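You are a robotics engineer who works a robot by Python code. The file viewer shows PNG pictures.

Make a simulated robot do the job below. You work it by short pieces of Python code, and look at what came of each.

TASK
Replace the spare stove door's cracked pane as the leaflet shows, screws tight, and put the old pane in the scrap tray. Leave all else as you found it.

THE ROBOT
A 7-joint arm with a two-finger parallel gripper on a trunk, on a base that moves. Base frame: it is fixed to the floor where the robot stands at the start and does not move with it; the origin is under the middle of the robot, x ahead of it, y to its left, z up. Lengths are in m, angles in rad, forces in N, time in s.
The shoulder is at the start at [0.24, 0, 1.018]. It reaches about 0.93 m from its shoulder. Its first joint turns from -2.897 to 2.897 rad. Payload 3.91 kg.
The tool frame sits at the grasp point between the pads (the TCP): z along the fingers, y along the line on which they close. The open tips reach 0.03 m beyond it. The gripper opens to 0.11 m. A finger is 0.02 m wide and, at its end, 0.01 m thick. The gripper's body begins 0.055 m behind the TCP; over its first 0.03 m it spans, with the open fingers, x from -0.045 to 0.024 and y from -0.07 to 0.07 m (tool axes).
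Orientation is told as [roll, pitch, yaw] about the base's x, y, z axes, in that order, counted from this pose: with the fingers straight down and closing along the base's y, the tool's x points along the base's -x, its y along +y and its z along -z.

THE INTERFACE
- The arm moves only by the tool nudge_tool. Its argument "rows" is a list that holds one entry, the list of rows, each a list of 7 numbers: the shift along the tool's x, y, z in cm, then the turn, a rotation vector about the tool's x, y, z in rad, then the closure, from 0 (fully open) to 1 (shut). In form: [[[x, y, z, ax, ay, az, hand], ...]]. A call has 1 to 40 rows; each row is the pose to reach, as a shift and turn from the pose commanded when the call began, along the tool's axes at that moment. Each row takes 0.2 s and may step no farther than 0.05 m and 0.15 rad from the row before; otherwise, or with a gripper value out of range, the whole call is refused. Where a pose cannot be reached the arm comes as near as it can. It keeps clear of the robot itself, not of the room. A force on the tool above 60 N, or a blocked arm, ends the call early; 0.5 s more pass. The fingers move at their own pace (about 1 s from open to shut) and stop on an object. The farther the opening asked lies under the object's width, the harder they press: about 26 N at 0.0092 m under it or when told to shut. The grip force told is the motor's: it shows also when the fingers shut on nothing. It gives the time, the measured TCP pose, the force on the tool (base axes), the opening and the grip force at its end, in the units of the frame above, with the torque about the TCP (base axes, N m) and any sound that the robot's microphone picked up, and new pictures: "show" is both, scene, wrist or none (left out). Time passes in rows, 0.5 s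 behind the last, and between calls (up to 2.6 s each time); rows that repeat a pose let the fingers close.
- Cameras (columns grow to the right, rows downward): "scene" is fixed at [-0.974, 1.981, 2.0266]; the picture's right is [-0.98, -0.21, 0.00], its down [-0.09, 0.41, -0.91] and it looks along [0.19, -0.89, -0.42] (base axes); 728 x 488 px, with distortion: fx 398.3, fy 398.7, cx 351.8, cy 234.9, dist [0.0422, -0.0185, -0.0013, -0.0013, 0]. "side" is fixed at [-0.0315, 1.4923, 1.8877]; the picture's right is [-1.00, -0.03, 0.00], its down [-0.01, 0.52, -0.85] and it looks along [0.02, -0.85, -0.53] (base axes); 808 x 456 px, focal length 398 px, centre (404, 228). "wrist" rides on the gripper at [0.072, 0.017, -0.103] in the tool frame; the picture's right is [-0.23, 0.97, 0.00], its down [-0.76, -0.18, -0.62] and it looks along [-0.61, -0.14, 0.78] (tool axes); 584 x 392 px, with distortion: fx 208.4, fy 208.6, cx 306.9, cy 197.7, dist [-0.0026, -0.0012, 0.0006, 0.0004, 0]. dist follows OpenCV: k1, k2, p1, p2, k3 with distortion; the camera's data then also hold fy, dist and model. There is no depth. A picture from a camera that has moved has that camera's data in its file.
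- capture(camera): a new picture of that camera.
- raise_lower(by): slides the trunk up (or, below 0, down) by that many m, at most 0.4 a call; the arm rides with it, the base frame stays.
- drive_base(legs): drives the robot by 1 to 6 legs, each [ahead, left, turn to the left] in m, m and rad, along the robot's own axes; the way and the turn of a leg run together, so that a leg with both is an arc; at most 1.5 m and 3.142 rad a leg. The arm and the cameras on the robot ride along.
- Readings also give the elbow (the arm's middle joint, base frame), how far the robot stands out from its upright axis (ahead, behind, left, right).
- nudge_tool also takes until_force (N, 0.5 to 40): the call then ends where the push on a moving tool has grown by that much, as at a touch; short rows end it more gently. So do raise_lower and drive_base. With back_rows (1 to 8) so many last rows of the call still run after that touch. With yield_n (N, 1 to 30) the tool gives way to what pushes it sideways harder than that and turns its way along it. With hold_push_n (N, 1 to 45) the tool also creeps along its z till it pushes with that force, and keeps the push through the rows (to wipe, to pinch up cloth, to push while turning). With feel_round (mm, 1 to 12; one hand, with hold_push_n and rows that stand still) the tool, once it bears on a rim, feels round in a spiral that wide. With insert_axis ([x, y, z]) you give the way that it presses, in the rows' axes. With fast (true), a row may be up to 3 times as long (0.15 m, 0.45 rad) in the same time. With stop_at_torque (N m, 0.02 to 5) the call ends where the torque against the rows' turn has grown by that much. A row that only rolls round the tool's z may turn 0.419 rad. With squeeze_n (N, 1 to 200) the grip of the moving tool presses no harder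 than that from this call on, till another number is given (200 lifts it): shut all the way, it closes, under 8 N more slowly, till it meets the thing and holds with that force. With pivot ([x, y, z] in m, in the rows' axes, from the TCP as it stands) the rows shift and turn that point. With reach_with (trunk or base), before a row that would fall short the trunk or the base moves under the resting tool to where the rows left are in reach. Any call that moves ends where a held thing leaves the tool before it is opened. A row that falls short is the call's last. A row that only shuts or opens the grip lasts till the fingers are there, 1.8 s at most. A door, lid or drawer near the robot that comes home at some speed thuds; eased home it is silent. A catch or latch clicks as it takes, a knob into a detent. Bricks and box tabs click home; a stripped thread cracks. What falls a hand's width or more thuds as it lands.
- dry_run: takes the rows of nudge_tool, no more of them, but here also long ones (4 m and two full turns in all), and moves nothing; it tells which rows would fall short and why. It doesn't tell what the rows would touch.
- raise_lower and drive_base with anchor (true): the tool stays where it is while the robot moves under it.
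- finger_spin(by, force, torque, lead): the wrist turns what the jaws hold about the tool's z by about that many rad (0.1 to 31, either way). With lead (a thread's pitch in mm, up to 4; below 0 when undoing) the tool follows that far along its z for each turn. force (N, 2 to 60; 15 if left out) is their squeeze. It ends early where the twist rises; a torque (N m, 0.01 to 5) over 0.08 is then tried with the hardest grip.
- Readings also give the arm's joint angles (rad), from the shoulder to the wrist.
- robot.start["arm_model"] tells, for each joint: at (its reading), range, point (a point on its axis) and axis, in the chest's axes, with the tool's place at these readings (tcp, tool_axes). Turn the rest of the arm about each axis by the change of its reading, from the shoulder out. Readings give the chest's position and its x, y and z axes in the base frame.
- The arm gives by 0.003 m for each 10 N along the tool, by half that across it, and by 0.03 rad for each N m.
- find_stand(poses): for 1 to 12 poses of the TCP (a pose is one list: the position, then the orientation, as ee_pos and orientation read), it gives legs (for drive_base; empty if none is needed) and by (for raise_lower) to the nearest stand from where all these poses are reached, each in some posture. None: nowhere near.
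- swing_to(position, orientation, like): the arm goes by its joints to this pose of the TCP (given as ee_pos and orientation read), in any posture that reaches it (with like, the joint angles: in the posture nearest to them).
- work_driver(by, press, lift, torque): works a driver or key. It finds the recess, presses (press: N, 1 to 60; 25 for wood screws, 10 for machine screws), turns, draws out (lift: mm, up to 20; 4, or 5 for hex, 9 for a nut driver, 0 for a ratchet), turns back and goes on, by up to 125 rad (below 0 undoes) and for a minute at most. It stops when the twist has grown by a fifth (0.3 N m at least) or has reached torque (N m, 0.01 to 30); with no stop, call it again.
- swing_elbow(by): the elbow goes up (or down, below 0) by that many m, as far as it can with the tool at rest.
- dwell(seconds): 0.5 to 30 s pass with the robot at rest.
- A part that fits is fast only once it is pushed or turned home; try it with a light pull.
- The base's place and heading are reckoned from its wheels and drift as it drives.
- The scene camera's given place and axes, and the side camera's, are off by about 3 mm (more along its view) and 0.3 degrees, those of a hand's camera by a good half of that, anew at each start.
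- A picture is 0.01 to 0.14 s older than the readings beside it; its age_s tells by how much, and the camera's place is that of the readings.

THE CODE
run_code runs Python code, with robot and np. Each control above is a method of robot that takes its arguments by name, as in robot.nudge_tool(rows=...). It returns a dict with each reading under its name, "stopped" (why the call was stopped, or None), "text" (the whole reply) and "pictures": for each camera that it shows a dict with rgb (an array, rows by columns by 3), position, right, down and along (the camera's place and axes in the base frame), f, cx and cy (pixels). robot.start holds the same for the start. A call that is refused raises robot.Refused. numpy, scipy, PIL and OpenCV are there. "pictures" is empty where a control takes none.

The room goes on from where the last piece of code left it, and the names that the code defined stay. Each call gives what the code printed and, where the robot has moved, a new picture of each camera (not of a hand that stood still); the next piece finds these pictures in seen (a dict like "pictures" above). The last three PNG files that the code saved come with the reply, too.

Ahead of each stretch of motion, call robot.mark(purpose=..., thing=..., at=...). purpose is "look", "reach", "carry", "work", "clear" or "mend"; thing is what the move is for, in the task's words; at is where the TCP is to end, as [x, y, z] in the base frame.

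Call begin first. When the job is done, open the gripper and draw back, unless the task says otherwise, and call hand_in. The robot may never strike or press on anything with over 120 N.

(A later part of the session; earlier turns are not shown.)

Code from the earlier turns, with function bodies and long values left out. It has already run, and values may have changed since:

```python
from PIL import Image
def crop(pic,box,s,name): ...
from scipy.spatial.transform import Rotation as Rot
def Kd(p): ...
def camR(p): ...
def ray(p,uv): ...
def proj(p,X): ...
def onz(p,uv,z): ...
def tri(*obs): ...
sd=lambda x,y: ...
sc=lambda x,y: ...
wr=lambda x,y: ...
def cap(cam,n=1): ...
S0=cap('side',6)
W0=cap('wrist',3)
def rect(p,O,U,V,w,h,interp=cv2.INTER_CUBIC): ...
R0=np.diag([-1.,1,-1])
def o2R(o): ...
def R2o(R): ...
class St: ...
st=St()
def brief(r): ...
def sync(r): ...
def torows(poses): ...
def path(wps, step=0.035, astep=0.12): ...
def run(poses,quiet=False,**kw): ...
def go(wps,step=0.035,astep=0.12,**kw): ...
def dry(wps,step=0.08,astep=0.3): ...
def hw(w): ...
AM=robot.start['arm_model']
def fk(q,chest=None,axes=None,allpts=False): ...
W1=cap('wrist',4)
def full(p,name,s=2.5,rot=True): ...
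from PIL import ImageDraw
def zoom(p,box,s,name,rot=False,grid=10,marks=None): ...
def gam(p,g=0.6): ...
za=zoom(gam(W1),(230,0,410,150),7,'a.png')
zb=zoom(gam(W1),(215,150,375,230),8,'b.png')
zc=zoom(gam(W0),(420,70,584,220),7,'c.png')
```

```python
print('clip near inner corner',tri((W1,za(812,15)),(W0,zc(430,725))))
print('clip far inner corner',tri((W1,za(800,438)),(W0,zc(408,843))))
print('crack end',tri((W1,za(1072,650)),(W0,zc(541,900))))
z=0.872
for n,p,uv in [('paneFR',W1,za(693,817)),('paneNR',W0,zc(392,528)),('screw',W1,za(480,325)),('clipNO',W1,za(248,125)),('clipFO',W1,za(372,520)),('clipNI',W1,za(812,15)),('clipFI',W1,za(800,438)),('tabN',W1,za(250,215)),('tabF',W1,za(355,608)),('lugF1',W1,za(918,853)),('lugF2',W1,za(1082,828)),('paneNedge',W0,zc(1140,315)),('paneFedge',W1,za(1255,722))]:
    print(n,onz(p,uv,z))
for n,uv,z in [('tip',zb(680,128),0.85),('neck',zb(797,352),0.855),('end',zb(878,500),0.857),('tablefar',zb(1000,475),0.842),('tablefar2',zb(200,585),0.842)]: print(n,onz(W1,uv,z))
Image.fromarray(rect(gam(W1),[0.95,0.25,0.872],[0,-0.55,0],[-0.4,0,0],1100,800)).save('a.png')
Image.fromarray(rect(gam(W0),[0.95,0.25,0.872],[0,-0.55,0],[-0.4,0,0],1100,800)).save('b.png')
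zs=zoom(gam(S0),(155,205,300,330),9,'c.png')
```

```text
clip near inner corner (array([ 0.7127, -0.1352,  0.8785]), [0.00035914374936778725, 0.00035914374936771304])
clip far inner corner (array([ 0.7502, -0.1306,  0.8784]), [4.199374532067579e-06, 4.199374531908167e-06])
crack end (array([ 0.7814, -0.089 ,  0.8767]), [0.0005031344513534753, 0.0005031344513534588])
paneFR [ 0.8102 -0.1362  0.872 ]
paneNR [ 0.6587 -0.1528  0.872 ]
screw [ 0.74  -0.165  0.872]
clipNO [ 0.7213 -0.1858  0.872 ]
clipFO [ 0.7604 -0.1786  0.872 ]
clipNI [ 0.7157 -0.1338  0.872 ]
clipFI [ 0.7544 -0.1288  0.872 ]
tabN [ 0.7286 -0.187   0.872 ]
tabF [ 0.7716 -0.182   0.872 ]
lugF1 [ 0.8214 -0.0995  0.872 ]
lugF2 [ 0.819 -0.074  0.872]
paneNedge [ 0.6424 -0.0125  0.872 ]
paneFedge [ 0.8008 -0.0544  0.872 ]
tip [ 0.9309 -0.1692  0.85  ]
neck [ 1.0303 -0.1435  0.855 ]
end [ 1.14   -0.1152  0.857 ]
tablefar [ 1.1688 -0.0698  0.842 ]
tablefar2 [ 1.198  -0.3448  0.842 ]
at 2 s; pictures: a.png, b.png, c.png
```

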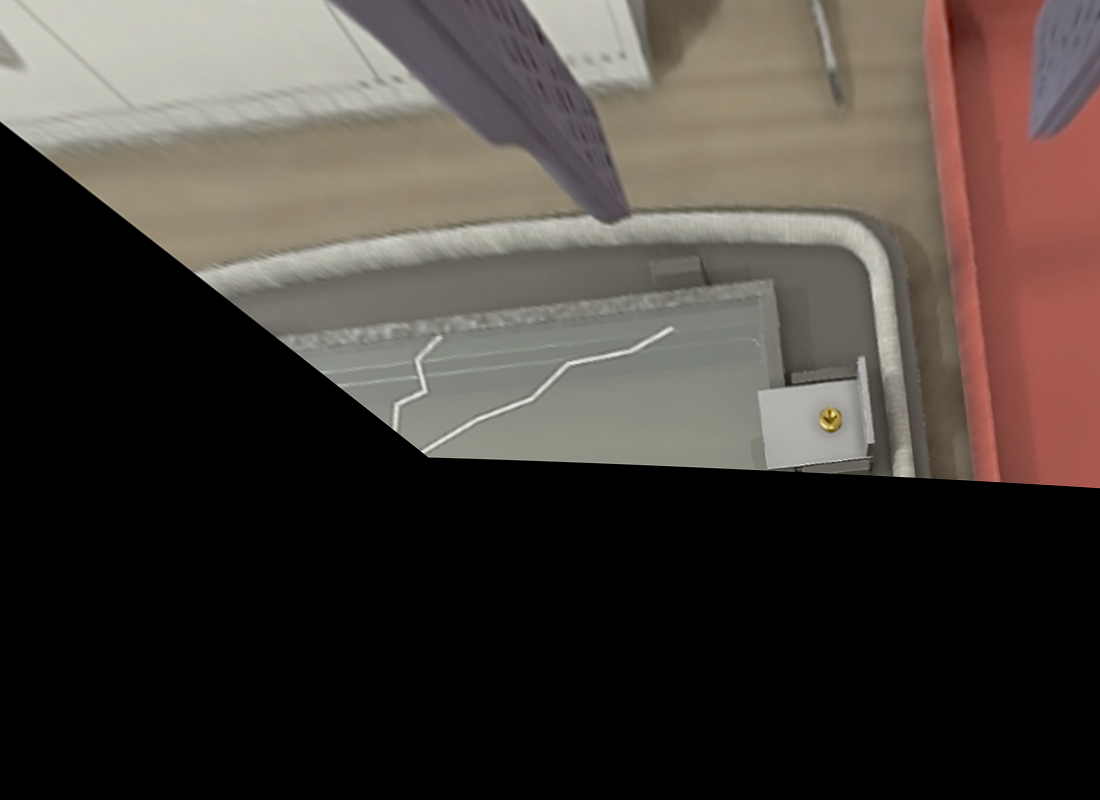

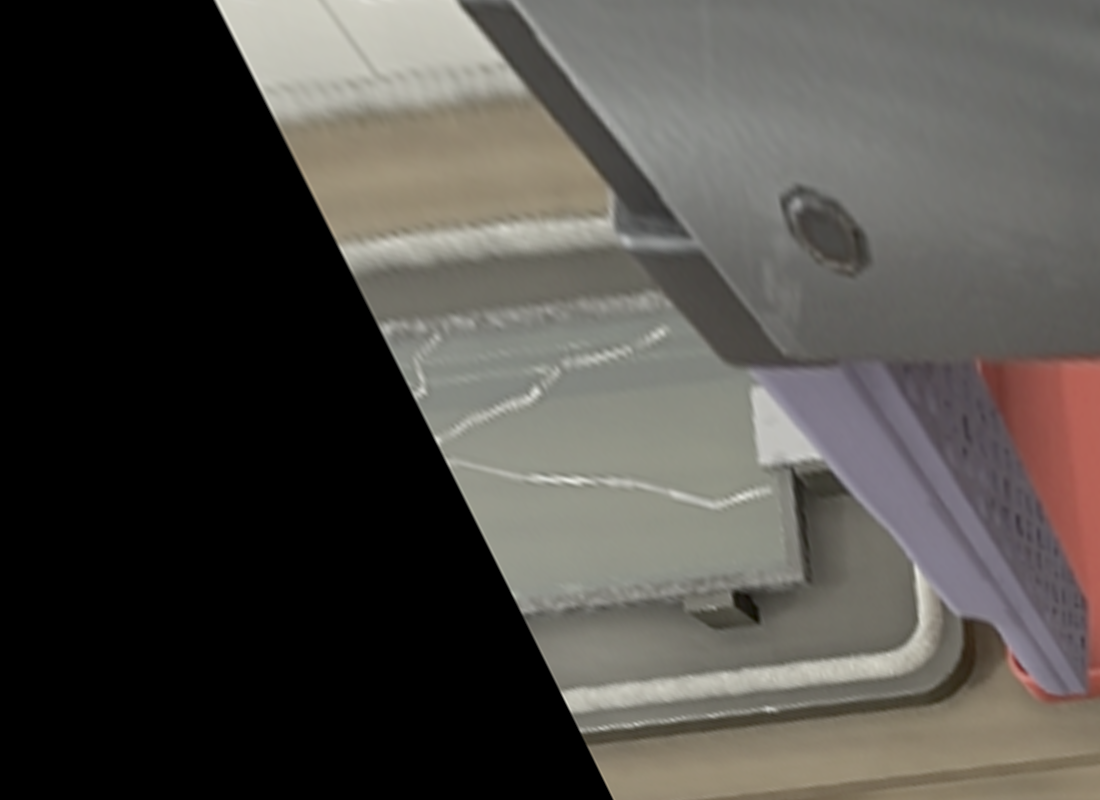

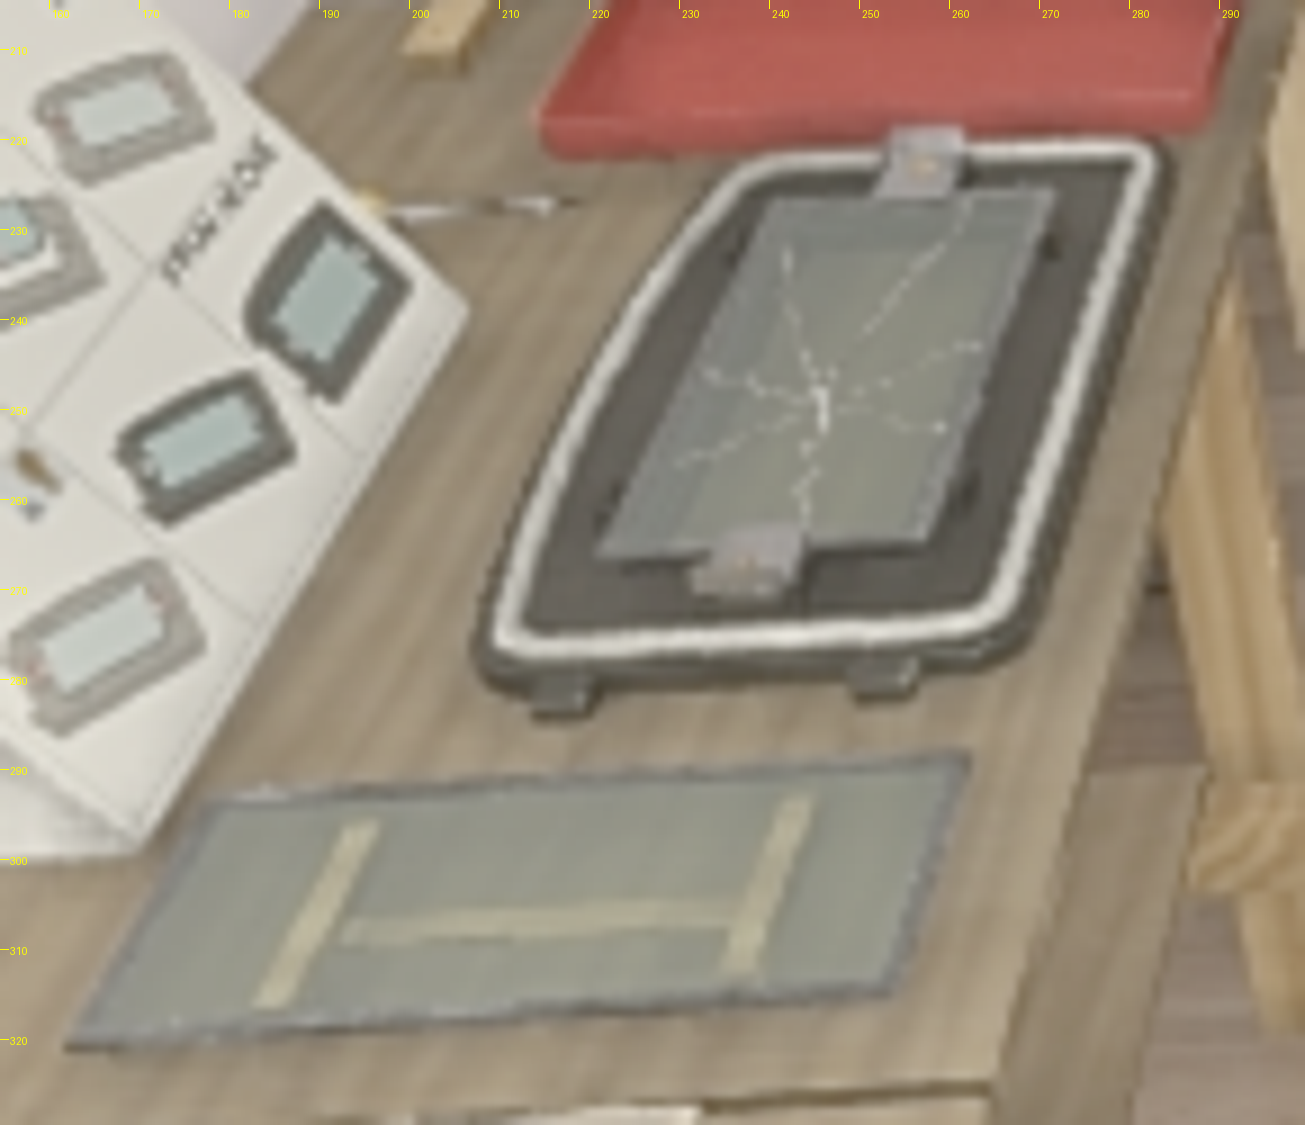

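```python
def vert(p,top,bot,ztop):
    T=onz(p,top,ztop); o,v=ray(p,bot)
    t=np.dot((T-o)[:2],v[:2])/np.dot(v[:2],v[:2]); return T,o+t*v
print(vert(W0,zc(581,441),zc(528,417),0.876))
print(vert(W0,zc(712,408),zc(652,382),0.876))
print('tab',vert(W1,za(248,128),za(250,215),0.8785))
print('lugF',vert(W1,za(918,822),za(905,785),0.876))
S1=cap('side',6); C1=cap('scene',6)
zoom(gam(S1,.8),(270,85,490,160),6,'a.png')
z1=zoom(gam(C1,.8),(0,190,260,440),4.5,'b.png',grid=20)
z2=zoom(gam(W0,.8),(250,0,584,230),4,'c.png',grid=20)
```

```text
(array([ 0.6436, -0.1211,  0.876 ]), array([ 0.6441, -0.1215,  0.8605]))
(array([ 0.642 , -0.0962,  0.876 ]), array([ 0.6421, -0.0964,  0.8596]))
tab (array([ 0.7186, -0.1855,  0.8785]), array([ 0.7186, -0.1856,  0.8922]))
lugF (array([ 0.8108, -0.1028,  0.876 ]), array([ 0.8109, -0.1031,  0.8683]))
at 2 s; pictures: a.png, b.png, c.png
```

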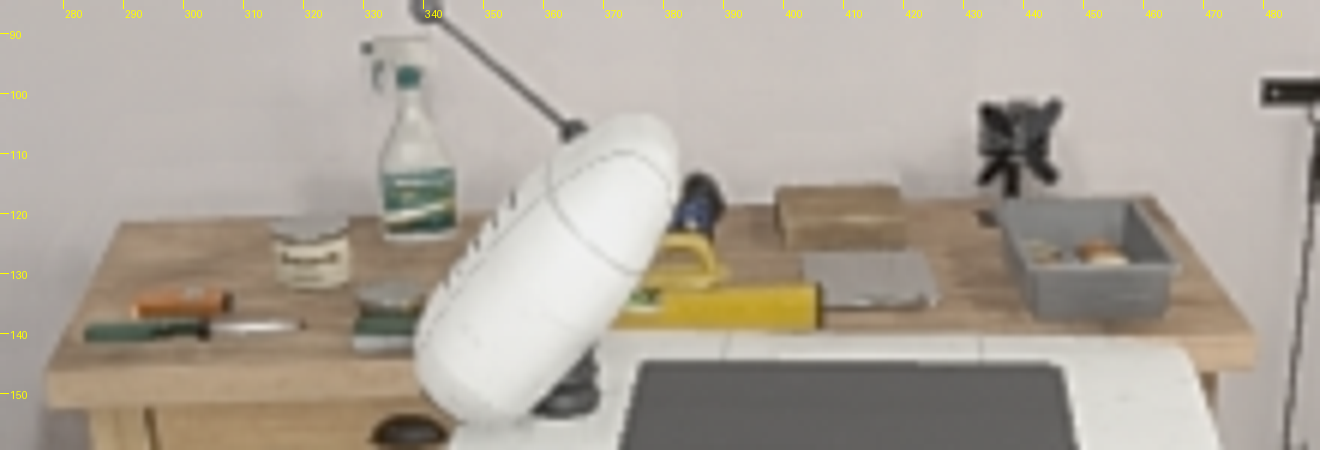

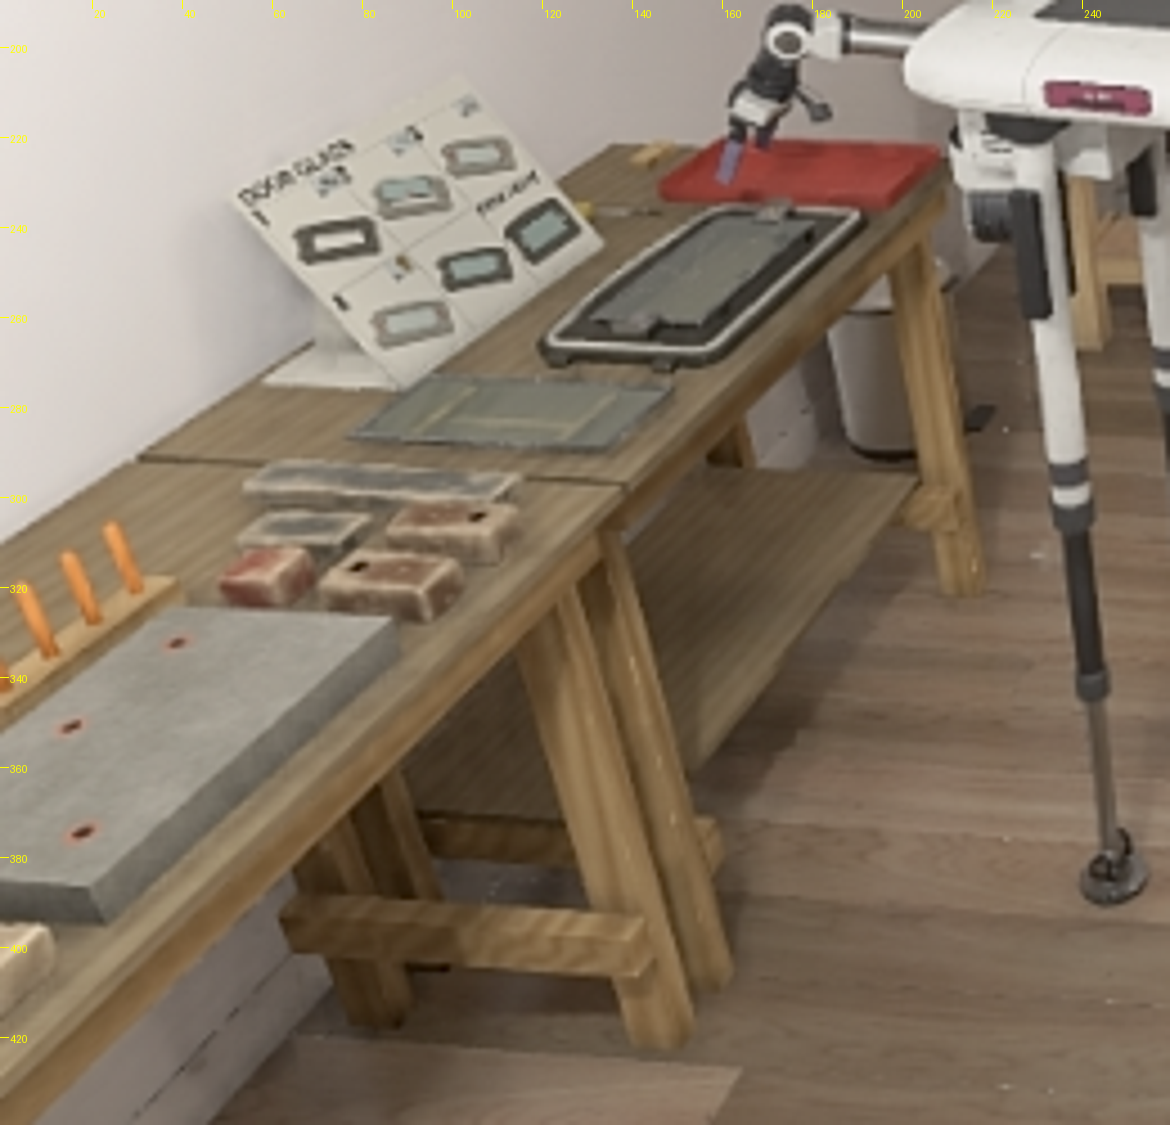

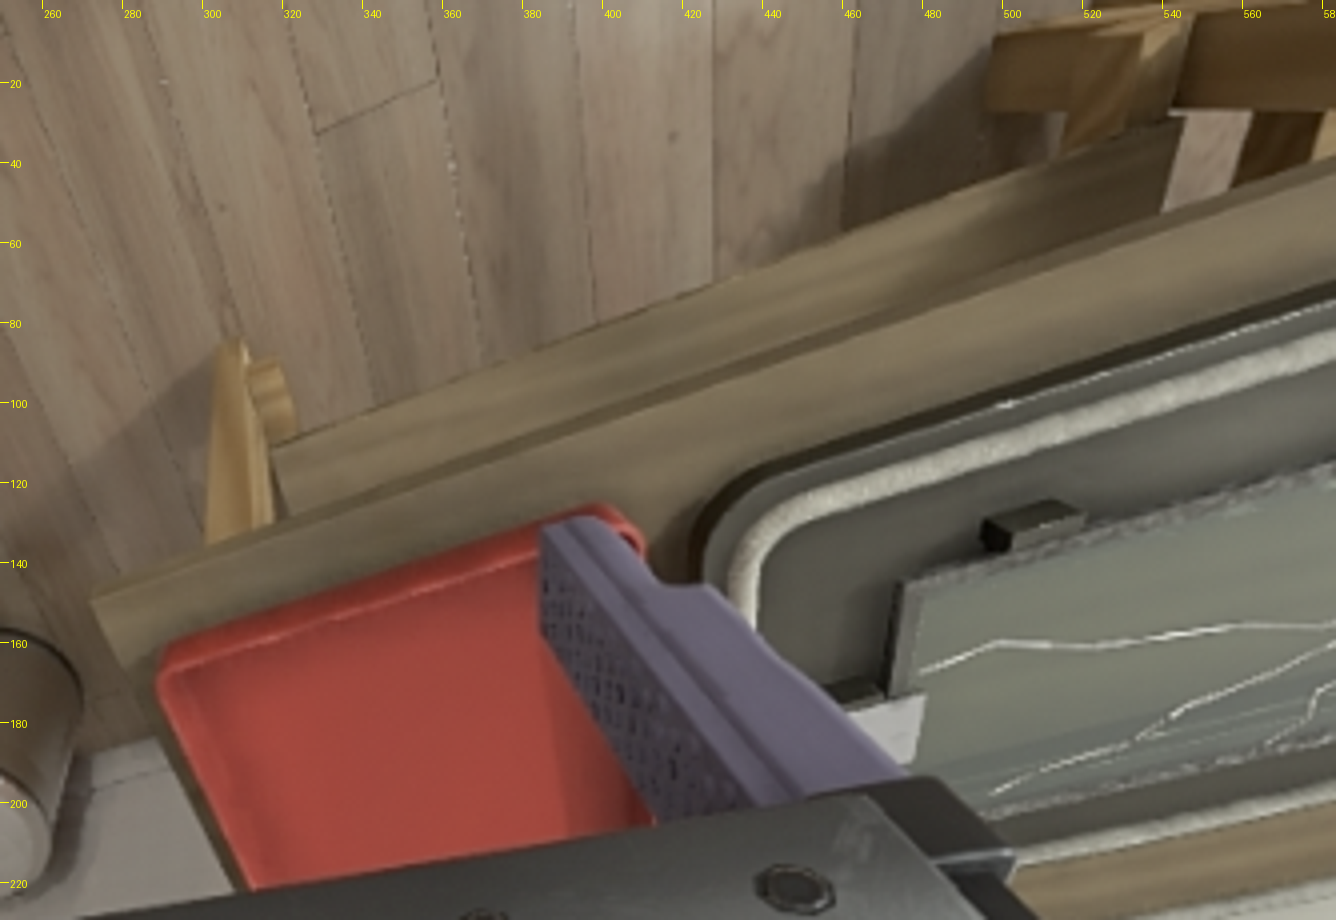

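```python
from scipy.optimize import least_squares
RNG=np.array(AM['range'])
def Rz(a): return Rot.from_euler('z',a).as_matrix()
def axesR(z,y):
    z=np.array(z,float);z/=np.linalg.norm(z);y=np.array(y,float);y-=z*(y@z);y/=np.linalg.norm(y);return np.array([np.cross(y,z),y,z]).T
def edgeR(az,tilt,s=1):
    z=np.array([np.cos(az)*np.cos(tilt),np.sin(az)*np.cos(tilt),-np.sin(tilt)]); return axesR(z,[0,0,s])
for q4 in [0.035,0.5,1,1.5,2,2.3,2.565]:
    q=np.array(AM['at']);q[3]=q4;P_=fk(q,allpts=True)[2];print(q4,np.linalg.norm(P_[5]-P_[1]))
for n,uv in [('corner',z2(90,602)),('edge',z2(700,385)),('edge2',z2(1330,180))]: print(n,onz(W0,uv,0.842))
print('leg foot',onz(W0,z2(232,342),0))
print('table corner',tri((W0,z2(90,602)),(S0,sd(1050,104))))
print('tray corner',tri((W0,z2(160,680)),(S0,sd(1018,92))))
PSI=0.108
keys={'drv':([1.085,-0.135,0.875],Rz(.25)@o2R([0.3,0,0])),'park':([0.545,0.265,0.875],o2R([0,0,PSI])),'behind':([0.515,0.262,0.857],o2R([0,-1.57,PSI])),
'sR':([0.735,-0.166,1.065],o2R([0,0,0])),'sL':([0.70,0.185,1.065],o2R([0,0,0])),'fR':([0.735,-0.166,.91],o2R([0,0,0])),'block':([1.095,-0.36,0.9],o2R([0,0,0])),
'old':([0.625,0,0.925],edgeR(PSI,0.1)),'tray':([0.8,-0.28,0.92],edgeR(PSI-1.57,0.4)),'new':([0.72,0.29,0.92],edgeR(PSI+1.57,0.25))}
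r=robot.find_stand(poses=[[*p,*map(float,R2o(R))] for p,R in keys.values()]); print(r['text'])
def swivel(P_):
    u=P_[5]-P_[1];u/=np.linalg.norm(u);e=P_[3]-P_[1];up=np.array([0,0,1.])-u*u[2];up/=np.linalg.norm(up);lf=np.cross(up,u)
    return np.arctan2(e@lf,e@up)
def ik(p,R,sw,S,hd,q0=None):
    A=Rz(hd); chest=np.array(S)-A@[0.1,0,0]
    def res(q):
        pp,RR,P_=fk(q,chest,A.T,True)
        return np.r_[(pp-p)*5,Rot.from_matrix(RR@R.T).as_rotvec(),swivel(P_)-sw]
    best=None
    w=np.array(p)-R[:,2]*.205-S; az=np.arctan2(w[1],w[0])-hd
    for g in ([q0] if q0 is not None else [[-az-sw*.6,1.7,sw,1.4,a,-1.3,0] for a in(-1.6,0,1.6)]):
        s=least_squares(res,g,max_nfev=40)
        if s.cost<1e-6:
            q=(s.x+np.pi)%(2*np.pi)-np.pi
            if q[5]>0: q[5]*=-1;q[4]=(q[4])%(2*np.pi)-np.pi;q[6]=(q[6])%(2*np.pi)-np.pi
            return q
print('swivel now',swivel(fk(st.last['joint angles'],allpts=True)[2]),swivel(fk(AM['at'],allpts=True)[2]))
for k,(p,R) in keys.items():
    for sw in(-1.1,-0.5,0,0.6):
        q=ik(np.array(p),R,sw,[0.42,-0.3,1.16],0.7)
        print(k,sw,None if q is None else (np.round(q,2),'OK' if np.all((q>RNG[:,0])&(q<RNG[:,1])) else 'x'))
```

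```text
0.035 0.7211686096730137
0.5 0.7151067705002883
1 0.6657068010462528
1.5 0.5749164087796359
2 0.4483804986833872
2.3 0.3584952971031012
2.565 0.27233004360374186
corner [ 0.6064 -0.4789  0.842 ]
edge [ 0.5747 -0.2264  0.842 ]
edge2 [ 0.5551 -0.0287  0.842 ]
leg foot [ 0.6684 -0.4268  0.    ]
table corner (array([ 0.6097, -0.4785,  0.8435]), [0.0035843889533494614, 0.003584388953349575])
tray corner (array([ 0.637 , -0.4532,  0.8717]), [0.0016703935441090786, 0.0016703935441092007])
legs: [[0.3, -0.3, 0.0]]
by: -0.1
swivel now -1.6190064268974382 -1.7151331130843623
drv -1.1 (array([ 0.89,  1.62, -2.06,  0.77,  2.28, -1.22,  0.16]), 'OK')
drv -0.5 (array([ 0.73,  1.78, -2.63,  0.77,  2.92, -1.1 , -0.05]), 'x')
drv 0 (array([ 0.54,  1.83,  3.14,  0.77, -2.81, -1.11, -0.25]), 'x')
drv 0.6 (array([ 0.33,  1.76,  2.53,  0.77, -2.17, -1.25, -0.44]), 'OK')
park -1.1 (array([-0.  ,  1.77, -2.02,  1.46,  1.84, -1.16,  1.95]), 'OK')
park -0.5 (array([-0.28,  2.07, -2.57,  1.46,  2.44, -0.82,  1.7 ]), 'x')
park 0 (array([-0.65,  2.16,  3.14,  1.46, -3.14, -0.7 ,  1.24]), 'x')
park 0.6 (array([-1.09,  2.03,  2.47,  1.46, -2.32, -0.87,  0.73]), 'OK')
behind -1.1 (array([-0.52,  1.41, -2.23,  1.23,  0.64, -2.17,  2.43]), 'x')
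behind -0.5 (array([-0.79,  1.62, -2.71,  1.23,  1.24, -1.89,  2.65]), 'x')
behind 0 (array([-1.07,  1.68,  3.14,  1.23,  1.65, -1.61,  2.69]), 'x')
behind 0.6 (array([-1.4 ,  1.6 ,  2.62,  1.23,  2.16, -1.29,  2.58]), 'x')
sR -1.1 (array([ 1.56,  2.12, -1.45,  2.3 ,  2.06, -1.3 ,  1.41]), 'OK')
sR -0.5 (array([ 1.55,  2.66, -1.71,  2.3 ,  2.51, -0.88,  1.  ]), 'x')
sR 0 (array([ 0.3 ,  3.03,  3.14,  2.3 , -3.14, -0.73,  0.4 ]), 'x')
sR 0.6 (array([-0.97,  2.57,  1.65,  2.3 , -2.41, -0.94, -0.29]), 'x')
sL -1.1 (array([ 0.41,  2.03, -1.78,  1.52,  2.05, -1.4 ,  1.72]), 'OK')
sL -0.5 (array([ 0.16,  2.39, -2.38,  1.52,  2.59, -1.1 ,  1.43]), 'x')
sL 0 (array([-0.35,  2.52,  3.14,  1.52, -3.14, -1.01,  1.05]), 'x')
sL 0.6 (array([-0.92,  2.34,  2.26,  1.52, -2.49, -1.14,  0.6 ]), 'x')
fR -1.1 (array([ 1.38,  1.94, -1.89,  2.34,  1.63, -1.09,  1.59]), 'OK')
fR -0.5 (array([ 1.03,  2.42, -2.34,  2.34,  2.  , -0.55,  1.41]), 'x')
fR 0 (array([ 0.3 ,  2.61,  3.14,  2.34, -3.14, -0.27,  0.4 ]), 'x')
fR 0.6 (array([-0.52,  2.35,  2.24,  2.34, -1.91, -0.64, -0.66]), 'x')
block -1.1 (array([ 1.19,  1.69, -2.03,  0.89,  1.97, -1.3 ,  0.32]), 'OK')
block -0.5 (array([ 1.01,  1.88, -2.62,  0.89,  2.58, -1.1 ,  0.15]), 'x')
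block 0 (array([ 0.79,  1.94,  3.14,  0.89, -3.14, -1.04, -0.09]), 'x')
block 0.6 (array([ 0.53,  1.86,  2.51,  0.89, -2.47, -1.13, -0.36]), 'OK')
old -1.1 (array([ 0.1 ,  1.66, -2.35,  2.32,  0.75, -2.41, -1.8 ]), 'x')
old -0.5 (array([-0.36,  1.98, -2.72,  2.32,  1.21, -1.95, -1.44]), 'x')
old 0 (array([-0.86,  2.07,  3.14,  2.32,  1.43, -1.5 , -1.32]), 'x')
old 0.6 (array([-1.45,  1.94,  2.64,  2.32,  1.68, -0.95, -1.31]), 'x')
tray -1.1 (array([ 1.04,  1.74, -2.14,  2.01,  1.44, -2.16, -1.6 ]), 'x')
tray -0.5 (array([ 0.66,  2.09, -2.6 ,  2.01,  1.76, -1.65, -1.62]), 'x')
tray 0 (array([ 0.18,  2.21,  3.14,  2.01,  2.05, -1.26, -1.76]), 'x')
tray 0.6 (array([-0.39,  2.05,  2.51,  2.01,  2.57, -0.88, -2.15]), 'OK')
new -1.1 (array([ 0.53,  1.64, -2.15,  1.65, -1.23, -0.35, -1.83]), 'OK')
new -0.5 (array([ 0.2 ,  1.94, -2.64,  1.65, -1.1 , -0.75, -1.5 ]), 'x')
new 0 (array([-0.18,  2.04,  3.14,  1.65, -0.91, -1.06, -1.25]), 'x')
new 0.6 (array([-0.64,  1.91,  2.55,  1.65, -0.62, -1.37, -0.92]), 'OK')
at 2 s; pictures: scene, wrist, side
```

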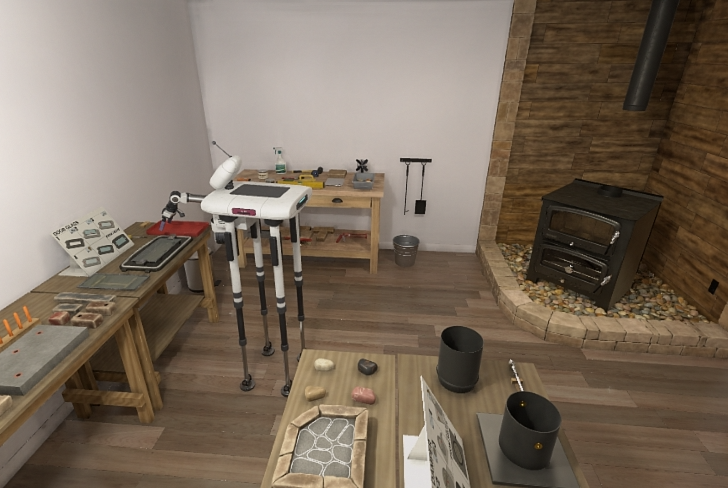

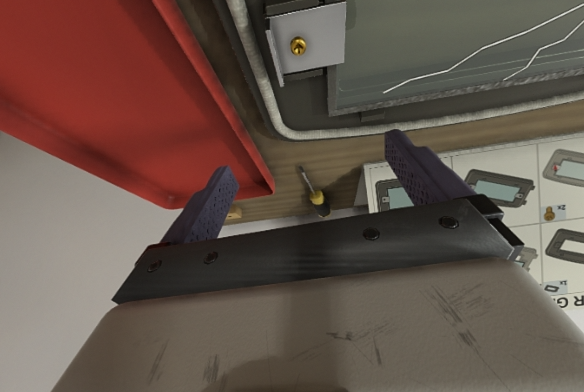

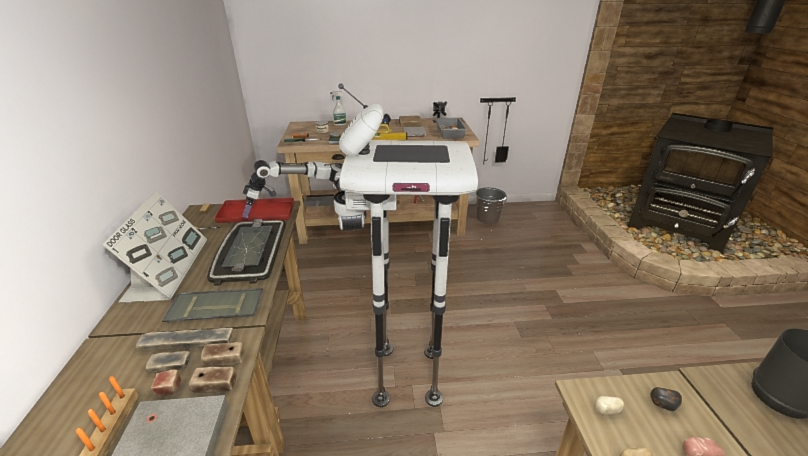

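```python
keys={'drv':([1.085,-0.135,0.875],Rz(.25)@o2R([0.3,0,0])),'park':([1.05,-0.40,0.875],Rz(.25-1.75)@o2R([0.3,0,0])),'behind':([1.05,-0.425,0.857],o2R([0,-1.57,1.6])),'behind0':([1.05,-0.50,0.857],o2R([0,-1.57,1.6])),
'sR':([0.735,-0.166,1.075],o2R([0,0,1.2])),'sL':([0.70,0.185,1.075],o2R([0,0,1.2])),'fR':([0.735,-0.166,.91],o2R([0,0,0])),'fL':([0.70,0.185,.91],o2R([0,0,0])),'block':([1.095,-0.36,0.9],o2R([0,0,0]))}
for S in([0.46,-0.42,1.10],[0.45,-0.46,1.12]):
  print(S)
  for k,(p,R) in keys.items():
    for sw in(-1.6,):
        q=ik(np.array(p),R,sw,S,0.)
        print(k,sw,None if q is None else (np.round(q,2),'OK' if np.all((q>RNG[:,0])&(q<RNG[:,1])) else 'x',fk(q,np.array(S)-[.1,0,0],np.eye(3),True)[2][3]))
```

```text
[0.46, -0.42, 1.1]
drv -1.6 (array([ 0.11,  1.52, -1.56,  0.9 ,  1.79, -1.39,  0.51]), 'OK', array([ 0.8213, -0.424 ,  1.0818]))
park -1.6 (array([ 0.82,  1.51, -1.59,  1.69,  1.29, -1.35,  2.4 ]), 'OK', array([ 0.7316, -0.6579,  1.0783]))
behind -1.6 (array([ 0.83,  1.23, -1.71,  0.92,  2.98, -1.46, -1.89]), 'x', array([ 0.7144, -0.6448,  0.9751]))
behind0 -1.6 (array([ 0.8 ,  1.23, -1.66,  0.66,  2.96, -1.69, -1.9 ]), 'x', array([ 0.721 , -0.6377,  0.9763]))
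sR -1.6 (array([ 0.34,  1.76, -1.16,  2.11,  1.96, -1.81,  0.66]), 'OK', array([ 0.8011, -0.5079,  1.1822]))
sL -1.6 (array([-0.72,  1.8 , -1.42,  0.93,  1.67, -1.82,  0.47]), 'OK', array([ 0.7009, -0.1644,  1.1863]))
fR -1.6 (array([ 0.38,  1.56, -1.52,  2.25,  1.59, -1.61,  1.87]), 'OK', array([ 0.8076, -0.52  ,  1.0985]))
fL -1.6 (array([-0.64,  1.58, -1.53,  1.1 ,  1.56, -1.61,  1.74]), 'OK', array([ 0.7266, -0.1756,  1.1029]))
block -1.6 (array([ 0.49,  1.56, -1.54,  1.18,  1.55, -1.59,  0.68]), 'OK', array([ 0.7936, -0.5598,  1.0975]))
[0.45, -0.46, 1.12]
drv -1.6 (array([-0.06,  1.5 , -1.57,  0.66,  1.79, -1.38,  0.43]), 'OK', array([ 0.8063, -0.4037,  1.093 ]))
park -1.6 (array([ 0.72,  1.49, -1.62,  1.63,  1.25, -1.33,  2.45]), 'OK', array([ 0.7435, -0.669 ,  1.0885]))
behind -1.6 (array([ 0.74,  1.2 , -1.72,  0.87,  3.  , -1.42, -1.92]), 'x', array([ 0.7192, -0.6606,  0.9854]))
behind0 -1.6 (array([ 0.74,  1.2 , -1.67,  0.66,  2.96, -1.63, -1.92]), 'x', array([ 0.7212, -0.6585,  0.9863]))
sR -1.6 (array([ 0.24,  1.74, -1.24,  2.03,  1.88, -1.79,  0.66]), 'OK', array([ 0.8008, -0.5107,  1.1922]))
sL -1.6 (array([-0.9 ,  1.78, -1.48,  0.58,  1.61, -1.8 ,  0.3 ]), 'OK', array([ 0.6398, -0.1621,  1.198 ]))
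fR -1.6 (array([ 0.27,  1.54, -1.57,  2.13,  1.55, -1.59,  1.87]), 'OK', array([ 0.8065, -0.5206,  1.1088]))
fL -1.6 (array([-0.81,  1.55, -1.55,  0.79,  1.54, -1.57,  1.6 ]), 'OK', array([ 0.6738, -0.1759,  1.1144]))
block -1.6 (array([ 0.39,  1.54, -1.56,  1.09,  1.53, -1.57,  0.7 ]), 'OK', array([ 0.7963, -0.5639,  1.108 ]))
at 2 s; pictures: none, as the robot has not moved
```

```python
robot.mark(purpose='reach',thing='screwdriver',at=[0.985,-0.57,1.06])
r=robot.raise_lower(by=0.08); sync(r); brief(r)
r=robot.drive_base(legs=[[0.225,-0.40,0]]); sync(r); print(r['text'])
W2=cap('wrist',4); full(W2,'a.png')
```

```text
time_s: 4.0 | stopped: None | ee_pos: [0.7605, -0.1701, 1.0591] | orientation: [-0.001, -0.478, 0.198] | force: [0.6, -0.6, -0.8] | ft_torque: [0.0, -0.02, 0.0] | grip_width: 0.1101 | gripper_force: 0.1 | joint angles: [1.356, 1.716, -1.307, 1.854, 1.628, -1.328, 0.346] | elbow: [0.3466, -0.3405, 1.1593] | chest position: [0.141, -0.0003, 1.0974]
time_s: 7.8
ee_pos: [0.984, -0.5681, 1.0597]
orientation: [-0.002, -0.48, 0.203]
force: [-0.2, 0.3, -1.4]
ft_torque: [0.0, 0.01, 0.0]
grip_width: 0.1101
gripper_force: 0.1
joint angles: [1.354, 1.717, -1.306, 1.854, 1.628, -1.328, 0.344]
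elbow: [0.5729, -0.7404, 1.1573]
trunk travel left (down, up): [-0.612, 0.07]
robot x, y, heading: [0.2228, -0.4021, 0.006]
stands out: [0.794, 0.34, 0.34, 0.407]
chest position: [0.3645, -0.3987, 1.0968]
chest axes: [[1.0, 0.0029, 0.0002], [-0.0029, 1.0, -0.0005], [-0.0002, 0.0005, 1.0]]
at 8 s; pictures: scene, wrist, side, a.png
```

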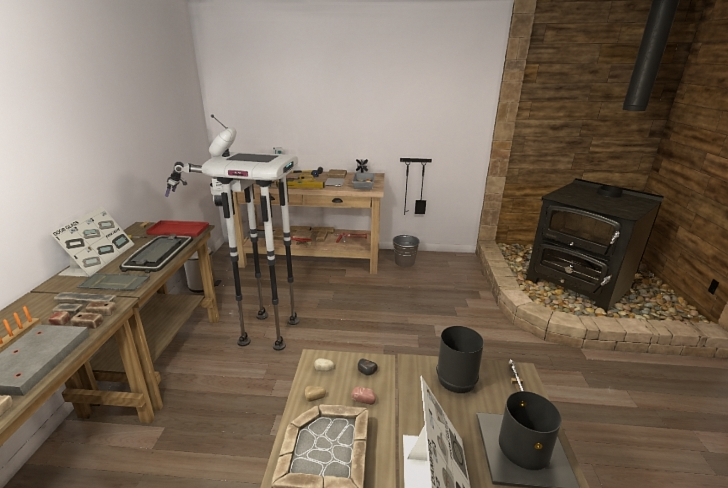

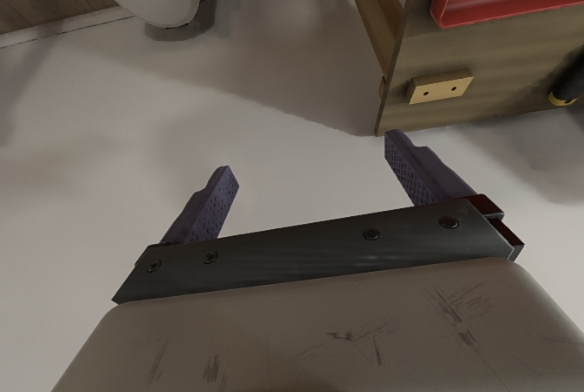

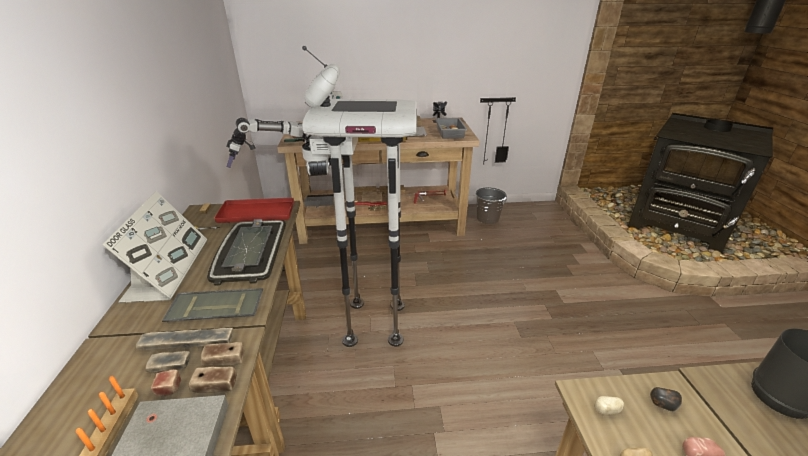

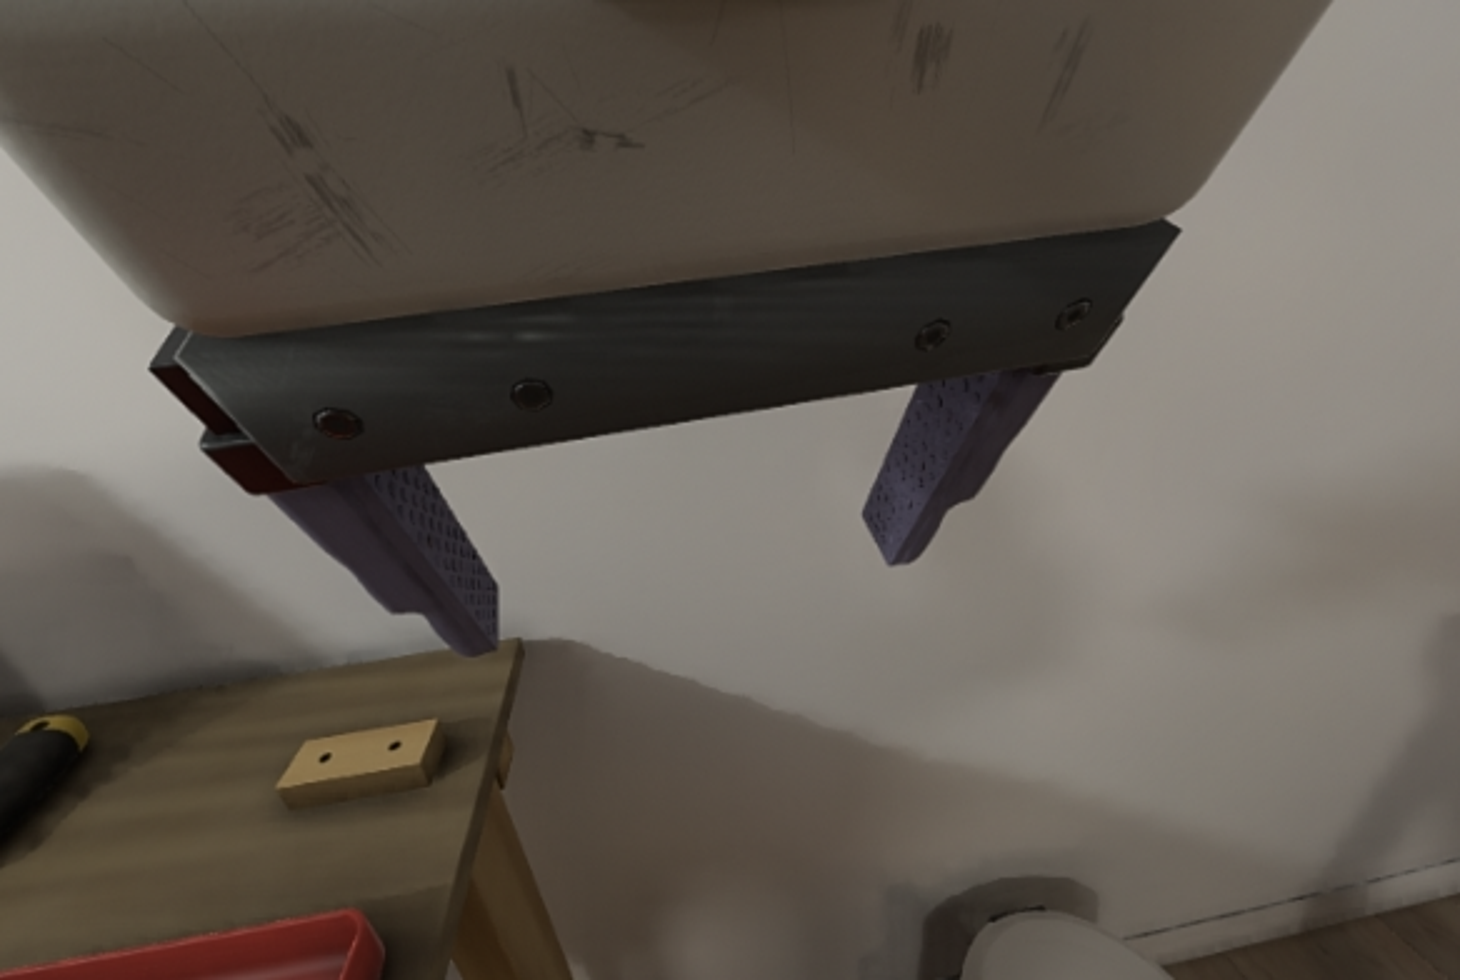

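```python
robot.mark(purpose='reach',thing='screwdriver',at=[1.085,-0.135,0.875])
r=go([([1.05,-0.21,0.98],o2R([0.12,-0.05,0.25]),hw(0.056))])
W3=cap('wrist',4); full(gam(W3,.8),'a.png',rot=False)
Image.fromarray(rect(gam(W3),[1.25,0.0,0.857],[0,-0.5,0],[-0.35,0,0],1000,700)).save('b.png')
Image.fromarray(rect(gam(W2),[1.25,0.0,0.857],[0,-0.5,0],[-0.35,0,0],1000,700)).save('c.png')
```

```text
time_s: 10.4 | stopped: None | ee_pos: [1.0499, -0.2114, 0.9788] | orientation: [0.12, -0.048, 0.248] | force: [0.6, -0.2, 0.5] | ft_torque: [0.01, -0.01, -0.02] | grip_width: 0.0562 | gripper_force: 0.0 | joint angles: [0.398, 1.728, -1.543, 1.321, 1.78, -1.524, 0.681] | elbow: [0.8032, -0.505, 1.1549] | chest position: [0.3641, -0.4009, 1.0977]
   joints allow a turn about the tool's z of : [2.443, -3.665]
at 10 s; pictures: scene, wrist, side, a.png, b.png, c.png
```

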